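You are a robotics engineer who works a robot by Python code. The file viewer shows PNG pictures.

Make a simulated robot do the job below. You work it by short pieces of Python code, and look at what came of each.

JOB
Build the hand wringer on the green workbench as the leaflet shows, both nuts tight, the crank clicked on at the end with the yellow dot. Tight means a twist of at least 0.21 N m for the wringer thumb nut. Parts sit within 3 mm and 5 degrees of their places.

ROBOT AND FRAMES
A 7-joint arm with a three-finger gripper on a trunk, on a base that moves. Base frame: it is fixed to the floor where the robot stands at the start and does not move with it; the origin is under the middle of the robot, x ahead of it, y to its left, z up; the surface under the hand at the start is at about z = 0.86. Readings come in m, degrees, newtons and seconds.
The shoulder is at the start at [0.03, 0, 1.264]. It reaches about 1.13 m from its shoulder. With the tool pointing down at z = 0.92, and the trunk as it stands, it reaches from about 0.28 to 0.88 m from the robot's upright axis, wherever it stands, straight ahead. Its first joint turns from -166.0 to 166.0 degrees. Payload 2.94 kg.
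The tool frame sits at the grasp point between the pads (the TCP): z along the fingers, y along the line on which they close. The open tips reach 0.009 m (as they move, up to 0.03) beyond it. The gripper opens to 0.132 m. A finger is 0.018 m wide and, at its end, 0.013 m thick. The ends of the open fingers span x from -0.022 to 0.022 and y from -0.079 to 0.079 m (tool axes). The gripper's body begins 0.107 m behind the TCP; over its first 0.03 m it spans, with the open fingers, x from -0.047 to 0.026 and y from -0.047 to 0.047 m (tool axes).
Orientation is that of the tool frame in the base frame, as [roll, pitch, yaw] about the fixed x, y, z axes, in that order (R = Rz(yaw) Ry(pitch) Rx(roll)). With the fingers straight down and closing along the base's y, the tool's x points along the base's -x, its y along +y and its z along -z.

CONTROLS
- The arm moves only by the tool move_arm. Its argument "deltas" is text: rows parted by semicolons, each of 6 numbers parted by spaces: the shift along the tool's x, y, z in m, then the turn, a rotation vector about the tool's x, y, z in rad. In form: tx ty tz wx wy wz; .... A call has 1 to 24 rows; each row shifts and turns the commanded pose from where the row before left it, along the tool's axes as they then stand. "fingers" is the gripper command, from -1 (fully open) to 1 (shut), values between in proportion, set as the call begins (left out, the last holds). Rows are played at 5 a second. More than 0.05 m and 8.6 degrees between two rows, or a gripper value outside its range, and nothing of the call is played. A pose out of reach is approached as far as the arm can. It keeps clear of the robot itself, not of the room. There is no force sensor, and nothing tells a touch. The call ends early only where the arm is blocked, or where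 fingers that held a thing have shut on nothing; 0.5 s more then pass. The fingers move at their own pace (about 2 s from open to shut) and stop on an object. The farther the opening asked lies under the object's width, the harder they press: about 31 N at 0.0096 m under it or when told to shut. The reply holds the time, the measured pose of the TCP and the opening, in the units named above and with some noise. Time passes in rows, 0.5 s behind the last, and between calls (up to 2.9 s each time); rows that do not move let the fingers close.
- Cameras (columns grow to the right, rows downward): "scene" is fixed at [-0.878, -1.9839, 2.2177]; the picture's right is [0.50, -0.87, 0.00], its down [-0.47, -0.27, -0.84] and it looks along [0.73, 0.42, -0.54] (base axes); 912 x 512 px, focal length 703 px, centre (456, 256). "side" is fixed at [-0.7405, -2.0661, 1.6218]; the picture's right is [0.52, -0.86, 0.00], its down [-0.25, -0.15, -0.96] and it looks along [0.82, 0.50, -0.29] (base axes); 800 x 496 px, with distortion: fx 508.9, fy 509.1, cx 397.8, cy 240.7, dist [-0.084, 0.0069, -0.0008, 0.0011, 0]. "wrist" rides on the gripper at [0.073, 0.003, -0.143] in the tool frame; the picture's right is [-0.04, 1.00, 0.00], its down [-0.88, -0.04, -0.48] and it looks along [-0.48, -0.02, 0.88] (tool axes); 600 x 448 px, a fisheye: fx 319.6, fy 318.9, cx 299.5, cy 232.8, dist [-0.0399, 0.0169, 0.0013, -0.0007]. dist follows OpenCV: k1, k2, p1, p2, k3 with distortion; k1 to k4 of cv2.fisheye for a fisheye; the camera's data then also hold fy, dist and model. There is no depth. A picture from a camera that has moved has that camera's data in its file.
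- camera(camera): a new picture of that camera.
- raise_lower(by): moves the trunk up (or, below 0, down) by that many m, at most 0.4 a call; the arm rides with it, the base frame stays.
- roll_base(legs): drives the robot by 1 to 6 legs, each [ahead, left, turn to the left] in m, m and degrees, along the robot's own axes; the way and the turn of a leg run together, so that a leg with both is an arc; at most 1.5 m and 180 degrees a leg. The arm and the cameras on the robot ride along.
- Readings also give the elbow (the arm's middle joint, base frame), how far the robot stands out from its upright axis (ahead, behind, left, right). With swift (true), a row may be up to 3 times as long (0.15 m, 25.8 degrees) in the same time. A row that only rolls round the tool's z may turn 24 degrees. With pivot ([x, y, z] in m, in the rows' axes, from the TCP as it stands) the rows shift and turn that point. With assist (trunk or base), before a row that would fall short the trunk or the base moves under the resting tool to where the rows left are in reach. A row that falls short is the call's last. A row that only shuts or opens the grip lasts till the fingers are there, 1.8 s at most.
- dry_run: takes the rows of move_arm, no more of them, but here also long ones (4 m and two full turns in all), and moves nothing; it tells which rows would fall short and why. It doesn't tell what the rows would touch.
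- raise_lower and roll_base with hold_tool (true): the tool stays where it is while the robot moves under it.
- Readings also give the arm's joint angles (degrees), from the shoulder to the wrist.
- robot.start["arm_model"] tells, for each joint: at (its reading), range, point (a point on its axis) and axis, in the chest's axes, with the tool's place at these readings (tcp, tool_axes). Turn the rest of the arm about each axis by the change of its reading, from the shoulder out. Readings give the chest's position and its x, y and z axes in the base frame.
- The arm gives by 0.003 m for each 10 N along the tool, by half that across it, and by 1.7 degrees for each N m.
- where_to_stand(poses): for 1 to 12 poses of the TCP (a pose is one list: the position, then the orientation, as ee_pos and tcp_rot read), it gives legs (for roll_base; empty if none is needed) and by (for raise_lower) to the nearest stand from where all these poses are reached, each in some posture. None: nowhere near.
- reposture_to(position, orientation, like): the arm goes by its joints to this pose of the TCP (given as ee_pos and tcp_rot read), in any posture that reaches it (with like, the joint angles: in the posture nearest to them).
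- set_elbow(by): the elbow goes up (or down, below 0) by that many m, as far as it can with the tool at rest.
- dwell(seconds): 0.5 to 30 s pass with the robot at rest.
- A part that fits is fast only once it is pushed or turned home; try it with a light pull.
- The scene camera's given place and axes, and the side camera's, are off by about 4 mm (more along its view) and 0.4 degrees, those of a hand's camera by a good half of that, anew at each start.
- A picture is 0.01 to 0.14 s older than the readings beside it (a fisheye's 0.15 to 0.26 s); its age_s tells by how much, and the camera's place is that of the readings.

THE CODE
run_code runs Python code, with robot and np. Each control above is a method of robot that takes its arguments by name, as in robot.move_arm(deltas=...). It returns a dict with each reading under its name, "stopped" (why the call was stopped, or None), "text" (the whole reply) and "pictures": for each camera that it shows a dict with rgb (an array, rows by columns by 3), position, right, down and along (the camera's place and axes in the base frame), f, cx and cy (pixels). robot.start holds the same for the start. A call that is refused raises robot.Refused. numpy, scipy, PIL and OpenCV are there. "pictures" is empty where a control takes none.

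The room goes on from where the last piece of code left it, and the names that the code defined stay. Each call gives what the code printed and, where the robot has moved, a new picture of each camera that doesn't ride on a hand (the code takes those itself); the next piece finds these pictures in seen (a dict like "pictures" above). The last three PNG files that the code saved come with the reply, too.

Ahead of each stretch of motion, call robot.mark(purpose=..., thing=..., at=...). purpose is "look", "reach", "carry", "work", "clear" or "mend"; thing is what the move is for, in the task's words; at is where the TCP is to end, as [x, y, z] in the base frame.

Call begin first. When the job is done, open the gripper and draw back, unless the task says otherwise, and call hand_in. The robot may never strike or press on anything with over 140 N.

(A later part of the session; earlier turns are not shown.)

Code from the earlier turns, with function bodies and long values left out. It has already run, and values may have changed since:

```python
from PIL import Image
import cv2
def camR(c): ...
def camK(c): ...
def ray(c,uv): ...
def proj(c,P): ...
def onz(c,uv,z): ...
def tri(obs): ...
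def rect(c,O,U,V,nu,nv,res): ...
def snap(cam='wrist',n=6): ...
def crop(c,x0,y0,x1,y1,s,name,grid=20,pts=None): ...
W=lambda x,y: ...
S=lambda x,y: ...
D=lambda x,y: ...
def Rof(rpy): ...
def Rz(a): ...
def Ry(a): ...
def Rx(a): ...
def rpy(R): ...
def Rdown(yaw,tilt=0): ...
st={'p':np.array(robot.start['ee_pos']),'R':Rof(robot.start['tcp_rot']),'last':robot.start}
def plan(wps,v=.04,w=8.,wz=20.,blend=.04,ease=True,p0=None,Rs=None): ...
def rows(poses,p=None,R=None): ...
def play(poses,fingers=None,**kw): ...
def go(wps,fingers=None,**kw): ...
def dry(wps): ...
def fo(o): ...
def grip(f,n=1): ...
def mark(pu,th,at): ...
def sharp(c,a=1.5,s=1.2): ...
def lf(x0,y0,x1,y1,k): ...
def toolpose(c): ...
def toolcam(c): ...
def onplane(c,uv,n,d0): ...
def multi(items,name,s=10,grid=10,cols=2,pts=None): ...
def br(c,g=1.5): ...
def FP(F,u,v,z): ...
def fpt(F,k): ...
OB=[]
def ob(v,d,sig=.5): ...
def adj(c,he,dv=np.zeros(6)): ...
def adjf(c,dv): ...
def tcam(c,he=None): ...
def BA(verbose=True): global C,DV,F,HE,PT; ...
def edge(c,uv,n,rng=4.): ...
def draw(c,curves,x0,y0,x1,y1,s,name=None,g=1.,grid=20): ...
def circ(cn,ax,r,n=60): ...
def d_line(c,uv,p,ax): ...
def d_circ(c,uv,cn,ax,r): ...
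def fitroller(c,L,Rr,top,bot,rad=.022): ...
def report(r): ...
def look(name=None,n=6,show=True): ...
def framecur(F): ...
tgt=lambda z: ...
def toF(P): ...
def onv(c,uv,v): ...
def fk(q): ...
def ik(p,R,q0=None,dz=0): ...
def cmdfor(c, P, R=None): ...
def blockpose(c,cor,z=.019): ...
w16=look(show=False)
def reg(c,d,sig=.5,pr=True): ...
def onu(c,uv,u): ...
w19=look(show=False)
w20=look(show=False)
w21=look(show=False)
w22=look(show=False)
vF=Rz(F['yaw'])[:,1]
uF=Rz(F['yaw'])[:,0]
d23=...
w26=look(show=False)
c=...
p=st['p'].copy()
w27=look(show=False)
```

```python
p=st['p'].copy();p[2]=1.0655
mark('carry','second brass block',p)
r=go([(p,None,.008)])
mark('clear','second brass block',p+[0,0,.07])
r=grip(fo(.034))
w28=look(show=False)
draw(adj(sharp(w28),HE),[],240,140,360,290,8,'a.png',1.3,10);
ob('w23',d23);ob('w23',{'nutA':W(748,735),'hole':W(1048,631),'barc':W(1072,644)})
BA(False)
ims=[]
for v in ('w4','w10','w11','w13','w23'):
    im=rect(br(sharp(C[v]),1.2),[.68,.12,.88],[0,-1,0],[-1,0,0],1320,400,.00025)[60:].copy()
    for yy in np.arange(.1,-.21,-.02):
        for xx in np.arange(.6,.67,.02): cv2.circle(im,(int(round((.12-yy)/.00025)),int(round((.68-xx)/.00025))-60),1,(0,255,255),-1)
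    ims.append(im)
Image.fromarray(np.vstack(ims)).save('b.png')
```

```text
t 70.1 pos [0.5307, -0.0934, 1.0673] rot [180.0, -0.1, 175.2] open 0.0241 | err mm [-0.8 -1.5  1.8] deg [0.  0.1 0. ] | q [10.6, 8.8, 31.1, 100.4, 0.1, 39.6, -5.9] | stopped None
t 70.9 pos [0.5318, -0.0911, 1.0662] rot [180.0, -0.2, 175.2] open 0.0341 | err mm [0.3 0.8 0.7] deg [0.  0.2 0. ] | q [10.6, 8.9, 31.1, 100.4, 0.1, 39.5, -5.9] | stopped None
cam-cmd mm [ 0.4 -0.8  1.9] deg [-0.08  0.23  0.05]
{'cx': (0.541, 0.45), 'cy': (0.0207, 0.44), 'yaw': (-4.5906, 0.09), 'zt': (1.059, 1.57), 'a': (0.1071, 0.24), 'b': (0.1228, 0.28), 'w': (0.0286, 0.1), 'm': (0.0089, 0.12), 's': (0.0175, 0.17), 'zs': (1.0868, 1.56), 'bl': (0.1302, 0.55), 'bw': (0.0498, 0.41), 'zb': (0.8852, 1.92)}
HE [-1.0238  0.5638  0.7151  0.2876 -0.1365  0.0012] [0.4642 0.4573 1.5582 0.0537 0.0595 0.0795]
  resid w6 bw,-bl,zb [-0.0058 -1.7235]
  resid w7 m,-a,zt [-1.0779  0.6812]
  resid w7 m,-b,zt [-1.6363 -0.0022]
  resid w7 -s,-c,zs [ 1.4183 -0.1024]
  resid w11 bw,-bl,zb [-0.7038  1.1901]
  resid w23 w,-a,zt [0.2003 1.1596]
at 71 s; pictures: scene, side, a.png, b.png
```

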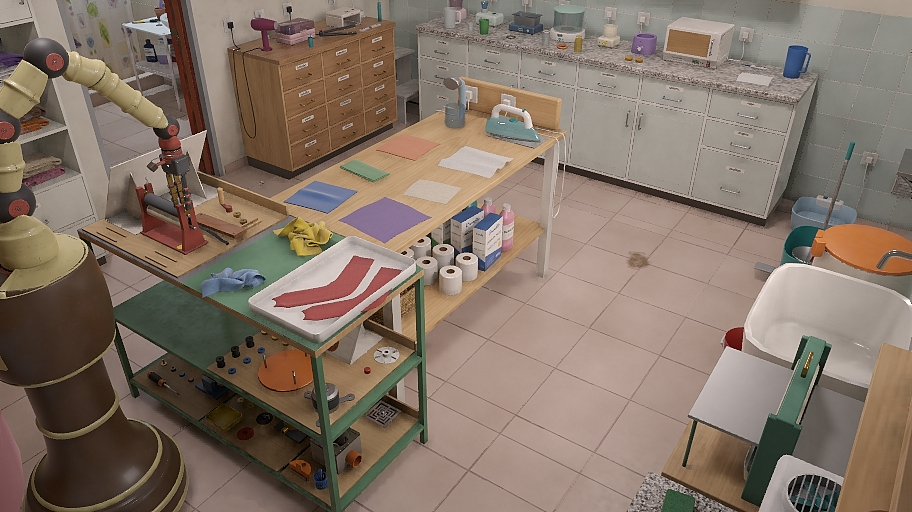

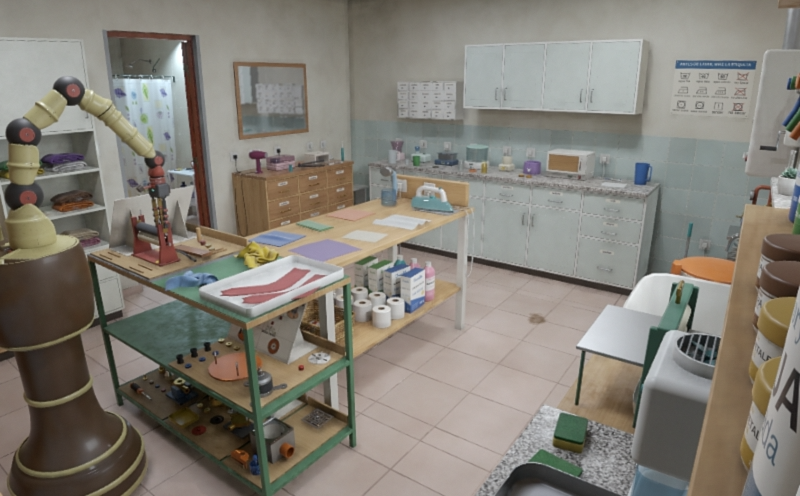

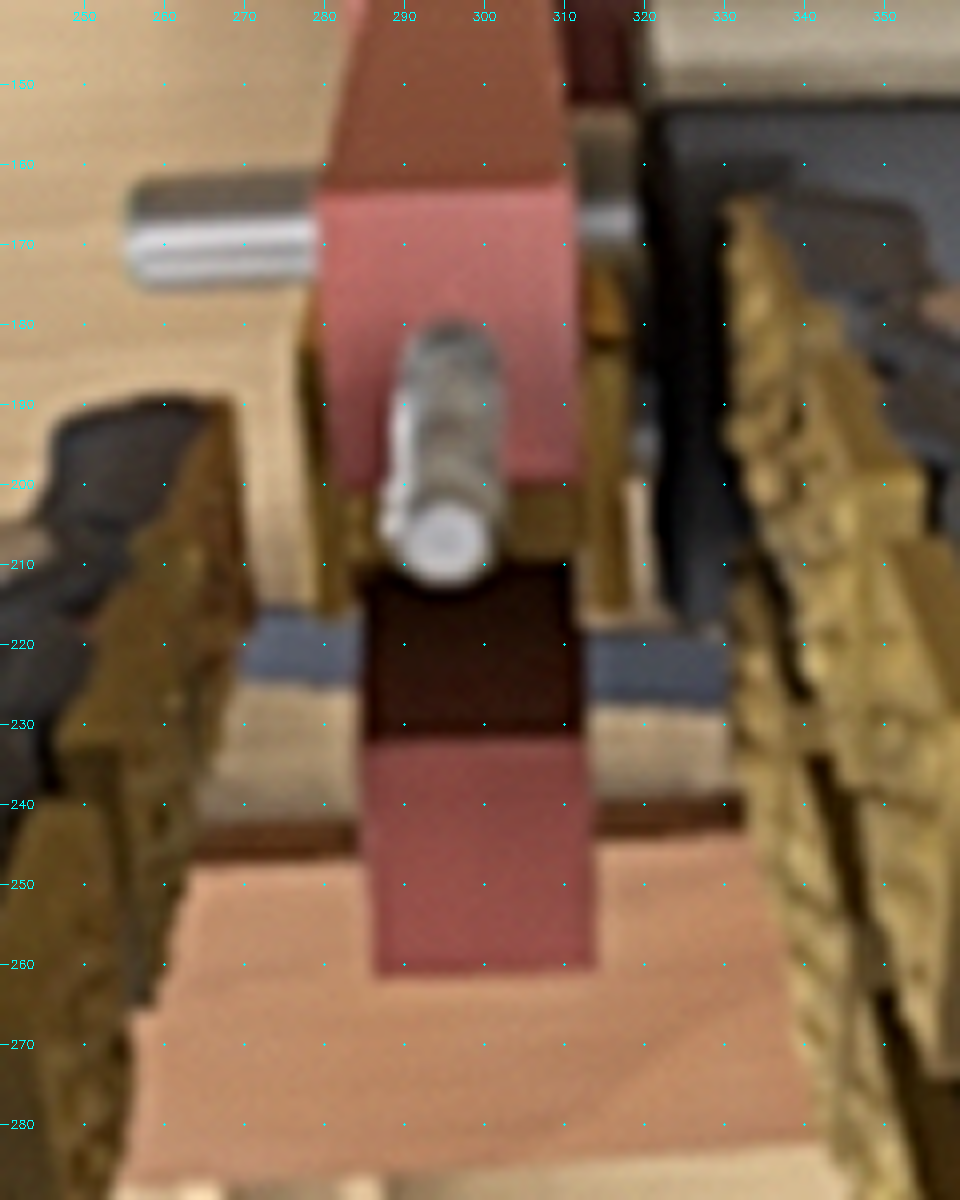

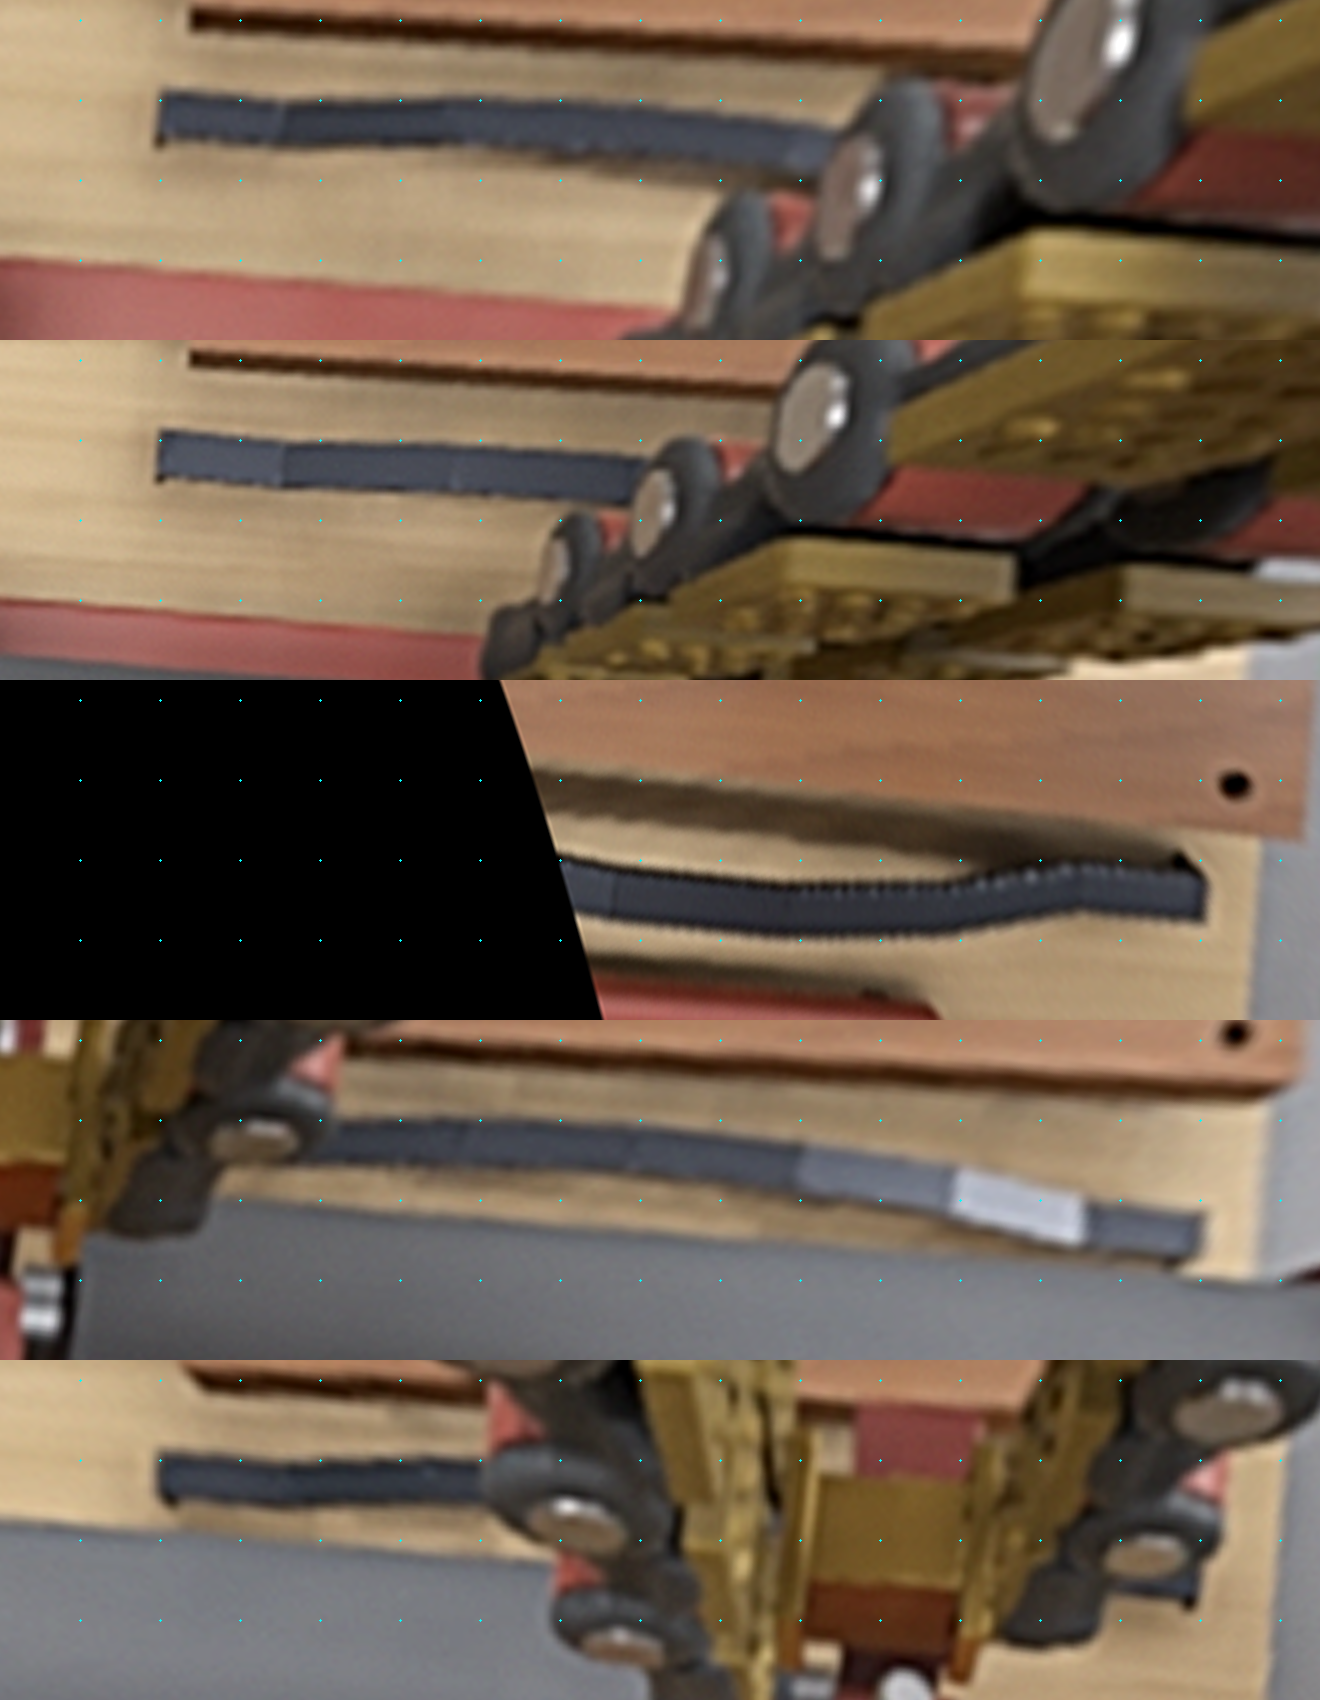

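```python
cF=(F['a']+F['b'])/2;vF=Rz(F['yaw'])[:,1];uF=Rz(F['yaw'])[:,0]
c28=reg(w28,{'-w,-b,zt':(279,163.7),'-w,-a,zt':(311,162.3),'-m,-b,zt':(281.3,200.3),'-m,-a,zt':(312.3,199.5),'w,-a,zt':(314,260.8),'w,-b,zt':(286.2,262),'-s,-c,zs':(295,207.3)})
print('block2 top',onu(c28,(318.2,182.3),-.0108),onu(c28,(318.2,215.8),.0108),onu(c28,(278.5,217),.0108))
print('axle end',onu(c28,(255,169.3),0))
p=st['p'].copy()
r=go([(p+[0,0,.065],None)],v=.03)
sp=np.array([.6239,-.0505,.897]);Rs=Rdown(84.35)
mark('reach','leaf spring',sp+[0,0,.021])
r=go([([.615,-.06,1.115],Rdown(50)),(sp+[0,0,.11],Rs),(sp+[0,0,.055],Rs,.03)],fingers=fo(.021),blend=.04)
w29=look('w29')
```

```text
reg [-0.05 -0.01 -0.59 -0.   -0.02  0.02] res [-0.2  0.3 -0.1  0.2  0.2  0.4 -0.1 -0.1  0.1  0.1  0.1 -0.1 -0.1 -0.9] real-cmd [ 0.4 -0.8  1.3]
block2 top [-0.0108 -0.103   1.0382] [ 0.0108 -0.1034  1.0372] [ 0.0108 -0.1273  1.0367]
axle end [-0.     -0.1496  0.9692]
t 72.2 pos [0.5308, -0.0912, 1.132] rot [180.0, -0.1, 175.2] open 0.0341 | err mm [-0.7  0.7  1.5] deg [0.  0.1 0. ] | q [10.6, 4.8, 27.6, 100.5, 0.1, 47.0, -5.8] | stopped None
t 75.5 pos [0.624, -0.0519, 0.9538] rot [179.8, 0.3, -95.6] open 0.0211 | err mm [ 0.1 -1.4  1.8] deg [0.3 0.2 0.1] | q [5.2, 27.9, 32.0, 84.8, 0.4, 35.3, -89.9] | stopped None
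cam-cmd mm [ 1.6 -3.   1.4] deg [0.11 0.25 0.01]
at 76 s; pictures: scene, side, w.png
```

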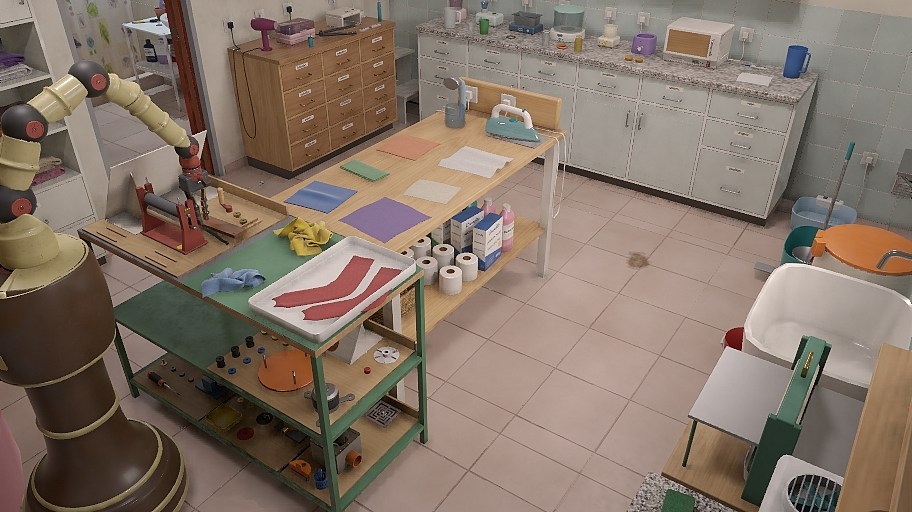

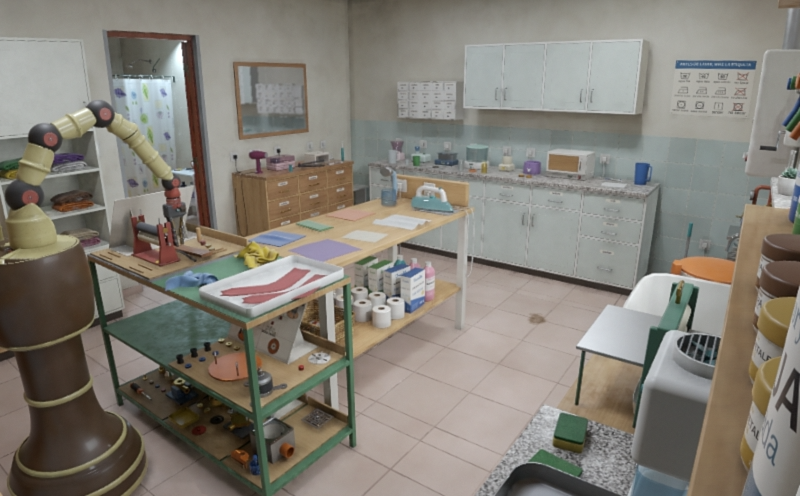

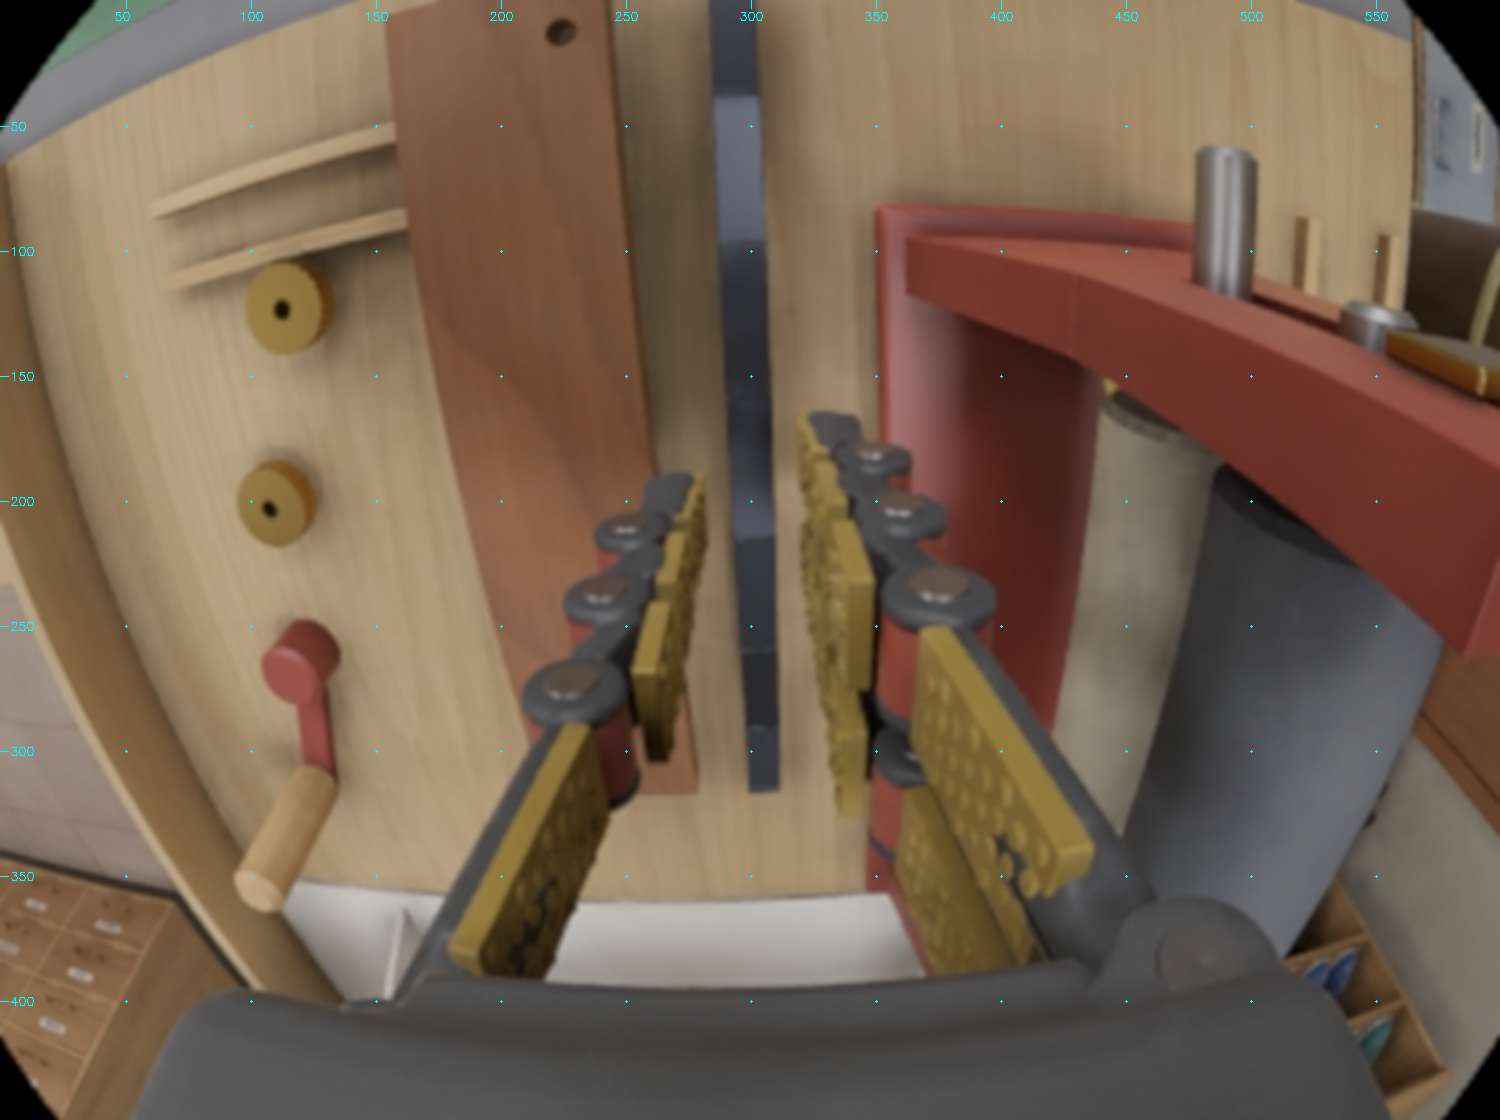

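```python
ob('w29',{'nutA':W(282,309),'nutB':W(269,508),'hole2':W(561,32),'hub':W(289,676),'handle':W(258,892)})
ob('w29',{'bw,-bl,zb':W(888,209)},1.)
BA(False);print(DV['w29'],PT['hole2'],PT['hole'],np.linalg.norm(PT['hole2']-PT['hole']),2*np.hypot(F['s'],(F['a']+F['b'])/2))
c=C['w29'];print((c['tp']-c['cp'])*1e3)
crop(br(sharp(w29),1.5),270,0,330,330,4.4,'a.png',10)
for (x_,y_),z in [((737,96),.88),((742,241),.8915),((747,397),.897),((753,535),.897),((758,648),.8915),((762,725),.88),((764,791),.88)]:
    u=W(x_,y_);l=edge(c,(u[0]-8,u[1]-2),(1,0))[0];r_=edge(c,(u[0]+8,u[1]-2),(1,0))[0];v_=edge(c,u,(0,1),2)[0]
    P=onz(c,((l[0]+r_[0])/2,v_[1]),z);print(P,(P-c['tp'])@c['tR'],np.linalg.norm(onz(c,l,z)-onz(c,r_,z)).round(4))
print('bar edge',(onz(c,W(655,450),.89)-c['tp'])@c['tR'])
```

```text
{'cx': (0.5414, 0.37), 'cy': (0.0204, 0.36), 'yaw': (-4.5858, 0.09), 'zt': (1.0589, 1.56), 'a': (0.1071, 0.23), 'b': (0.1228, 0.27), 'w': (0.0286, 0.1), 'm': (0.009, 0.12), 's': (0.0175, 0.17), 'zs': (1.0868, 1.55), 'bl': (0.1305, 0.46), 'bw': (0.0496, 0.37), 'zb': (0.8851, 1.86)}
HE [-1.458   0.8568  0.7263  0.2835 -0.11   -0.0105] [0.3992 0.3943 1.5495 0.0514 0.0572 0.0782]
  resid w6 bw,bl,zb [-1.0751 -0.3649]
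  resid w6 bw,-bl,zb [-0.1897 -1.4417]
  resid w7 m,-a,zt [-1.069   0.6687]
  resid w7 m,-b,zt [-1.6334  0.0097]
  resid w7 -s,-c,zs [ 1.4761 -0.0861]
  resid w11 bw,-bl,zb [-0.8829  1.3797]
  resid w23 w,-a,zt [0.1861 1.1556]
  resid w29 nutB [-74.0722 -46.4417]
[-0.5896  0.5634 -0.4552 -0.0289  0.0006 -0.    ] [ 0.6532 -0.1729  0.8984] [0.7062 0.0536 0.8863] 0.23289666200161965 0.23260398953686298
[ 1.0031 -2.4129  0.9377]
[ 0.6144 -0.1497  0.88  ] [0.0974 0.0007 0.0728] 0.0125
[ 0.6182 -0.1106  0.8915] [0.0582 0.0007 0.0614] 0.0119
[ 0.6228 -0.0693  0.897 ] [0.0166 0.0003 0.0559] 0.012
[ 0.6274 -0.0307  0.897 ] [-0.0223 -0.0005  0.056 ] 0.0135
[0.6312 0.0109 0.8915] [-0.064  -0.0003  0.0615] 0.0119
[0.6348 0.0484 0.88  ] [-0.1017 -0.0003  0.073 ] 0.0117
[0.6384 0.0809 0.88  ] [-0.1344 -0.0006  0.0731] 0.0115
bar edge [ 0.0019 -0.0257  0.0628]
at 76 s; pictures: a.png
```

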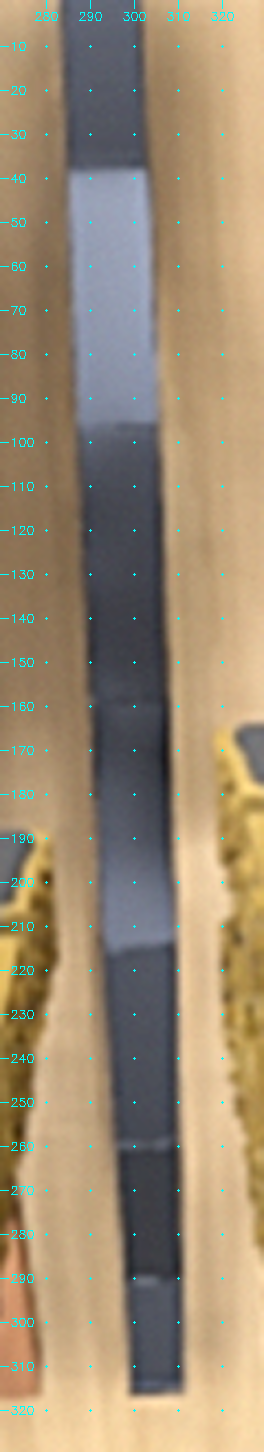

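```python
OB[:]=[o for o in OB if not(o[0]=='w29' and o[1]=='nutB')]
print(onz(C['w29'],W(269,508),.888))
ims=[draw(adj(q,HE),[circ(PT['nutB'],[0,0,1],.0145)],0,0,600,448,1.25,grid=0) for q in (w19,w20,w21,w22)]
Image.fromarray(np.vstack([np.hstack(ims[:2]),np.hstack(ims[2:])])).save('a.png')
crop(br(sharp(w29),1.2),70,90,160,240,8,'b.png',10)
```

```text
[ 0.7811 -0.0612  0.888 ]
at 76 s; pictures: a.png, b.png
```

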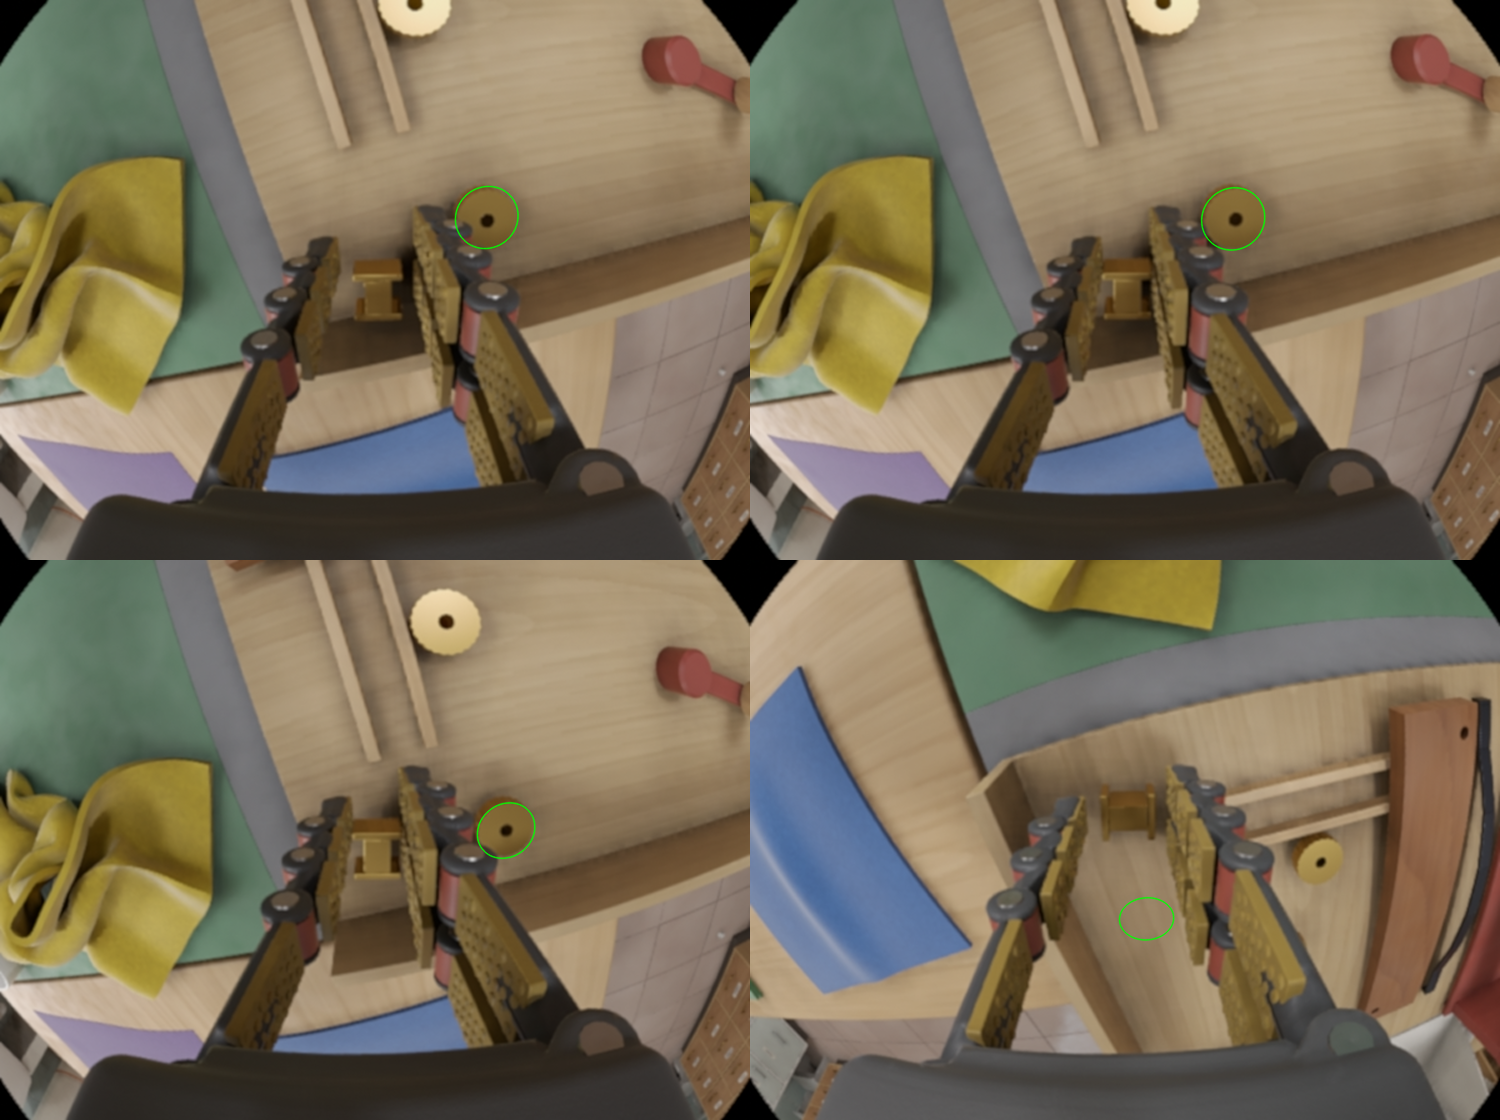

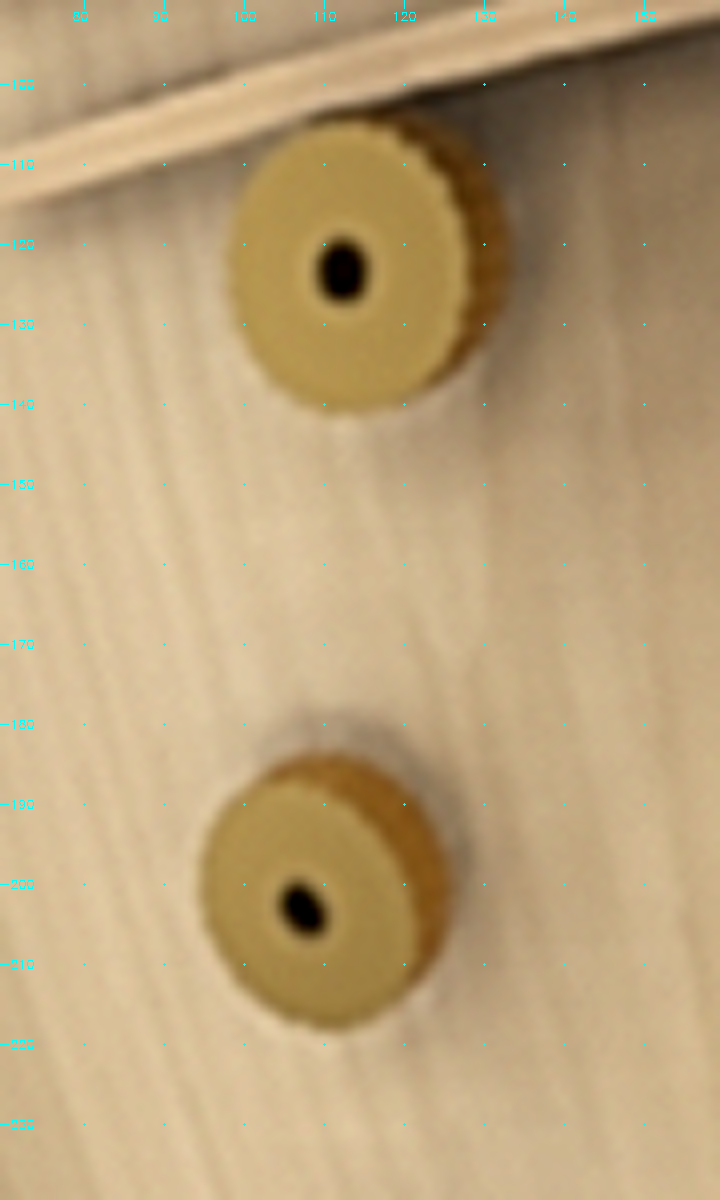

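```python
cF=(F['a']+F['b'])/2;vF=Rz(F['yaw'])[:,1];uF=Rz(F['yaw'])[:,0]
pg=st['p']+st['R']@np.array([-.0022,.0003,.056-.0213])
r=go([(pg,None,.015)])
r=grip(1)
w30=look(show=False)
crop(br(w30,1.2),0,0,600,448,2.5,'w.png',50)
```

```text
t 76.8 pos [0.6241, -0.0488, 0.9194] rot [179.7, 0.1, -95.7] open 0.0211 | err mm [ 0.3 -0.5  2.1] deg [ 0.1  0.3 -0. ] | q [4.9, 30.7, 33.1, 83.6, 0.4, 32.6, -89.5] | stopped None
t 77.7 pos [0.6241, -0.0499, 0.9194] rot [179.7, 0.1, -95.6] open 0.0118 | err mm [ 0.3 -1.6  2.1] deg [0.1 0.3 0.1] | q [4.9, 31.8, 31.2, 84.8, 0.3, 32.2, -89.6] | stopped None
cam-cmd mm [ 1.  -1.9  2.5] deg [ 0.19  0.18 -0.09]
at 78 s; pictures: scene, side, w.png
```

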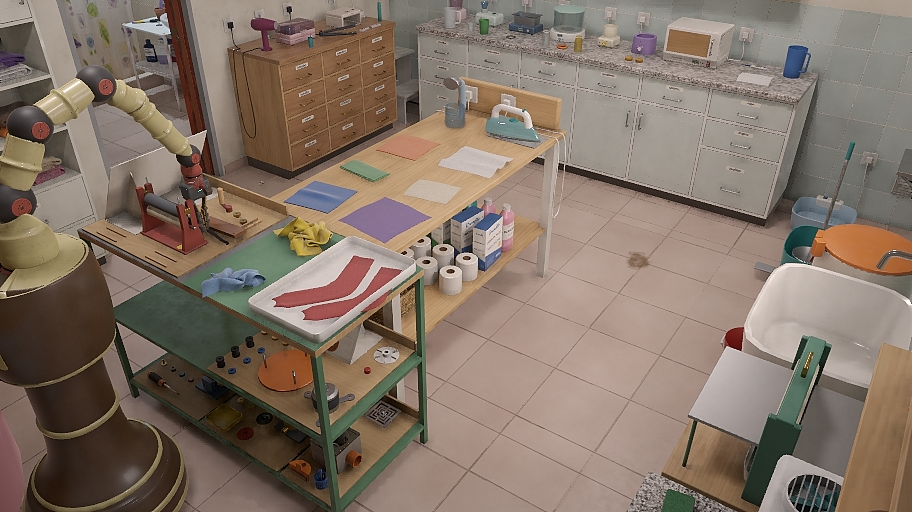

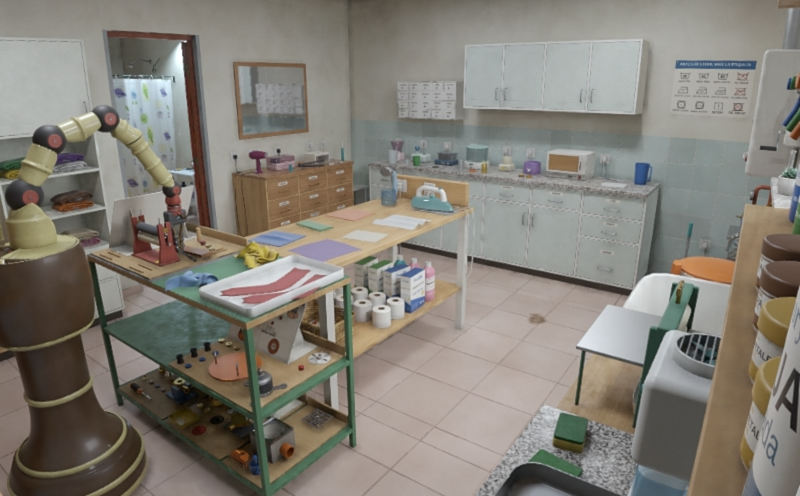

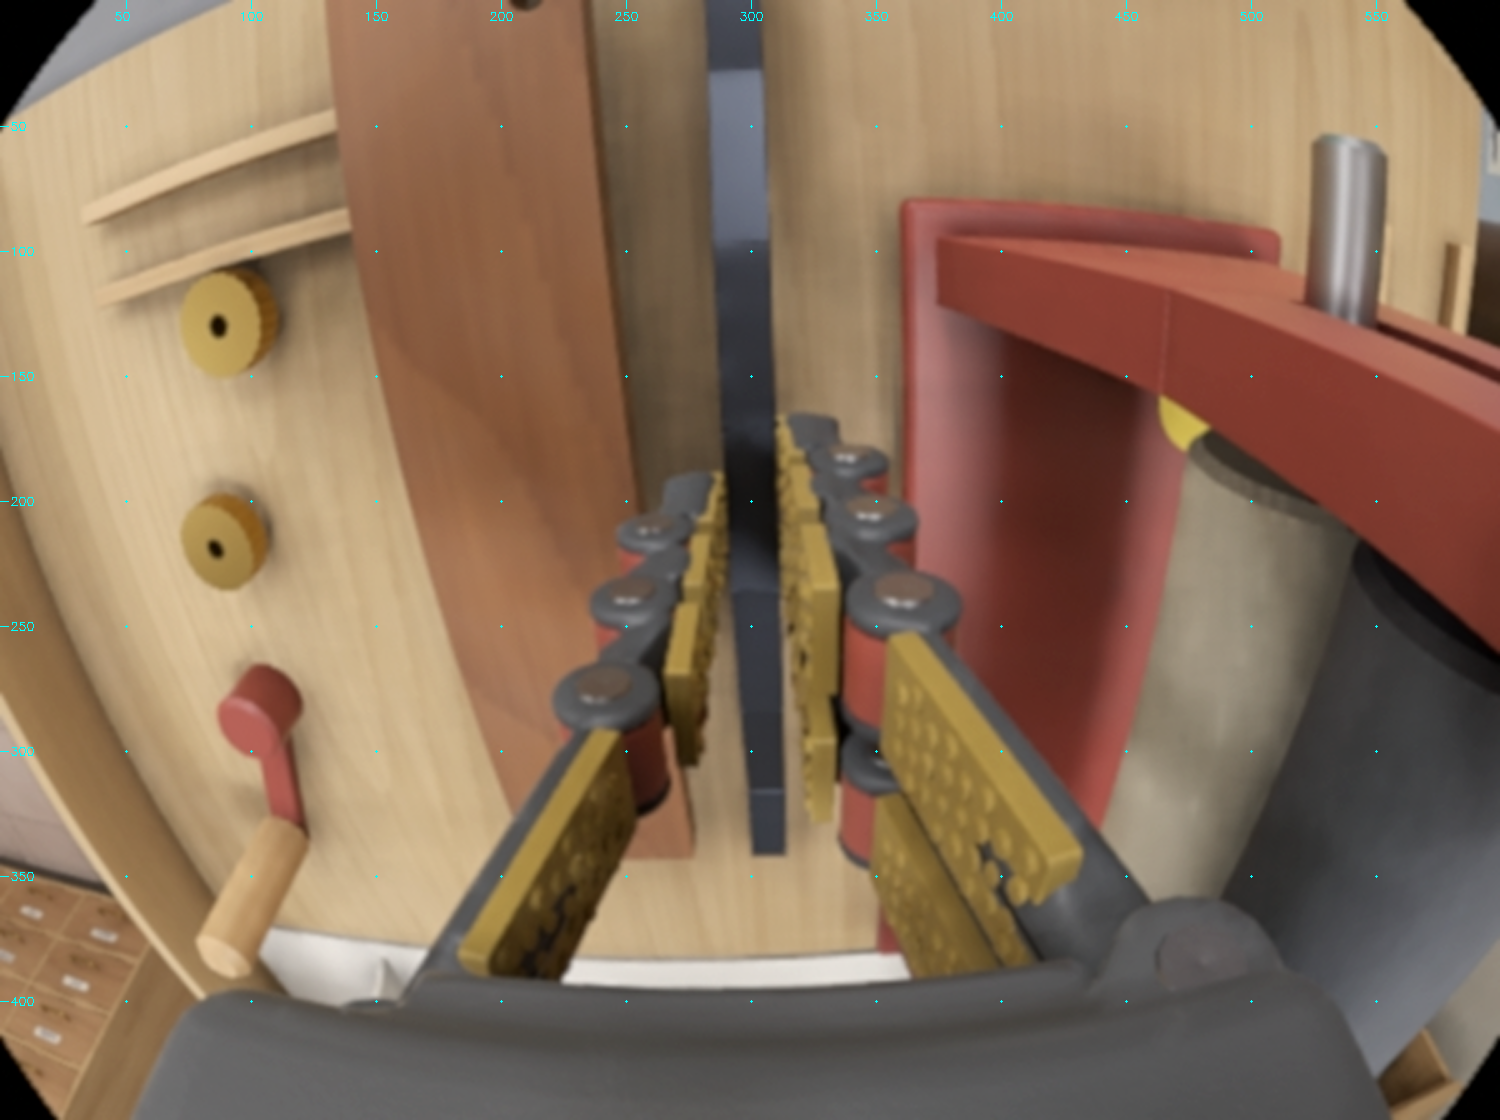

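```python
off=np.array([.0003,-.0017,.0015]);Rs=Rdown(90+F['yaw'])
mark('carry','leaf spring',FP(F,0,0,1.08))
r=go([(st['p']+[0,0,.10],None,.035),([.61,.0,1.152],Rs),(FP(F,0,0,1.15)-off,Rs,.03),(FP(F,0,0,1.107)-off,Rs,.018)],blend=.025)
w31=look('w31',show=False)
draw(adj(w31,HE),framecur(F),0,0,600,448,2.5,'w.png',1.2,grid=50)
multi([(br(sharp(w31),1.4),240,0,360,65),(br(sharp(w31),1.4),250,295,370,360)],'a.png',11,10,1)
```

```text
t 81.3 pos [0.542, 0.0203, 1.1051] rot [179.7, 0.1, -94.6] open 0.0118 | err mm [ 0.9 -1.8 -0.4] deg [ 0.1  0.3 -0. ] | q [-2.1, 7.2, 27.9, 100.9, 0.1, 44.0, -83.3] | stopped None
cam-cmd mm [ 0.1 -2.8  0.8] deg [0.06 0.2  0.05]
at 81 s; pictures: scene, side, w.png, a.png
```

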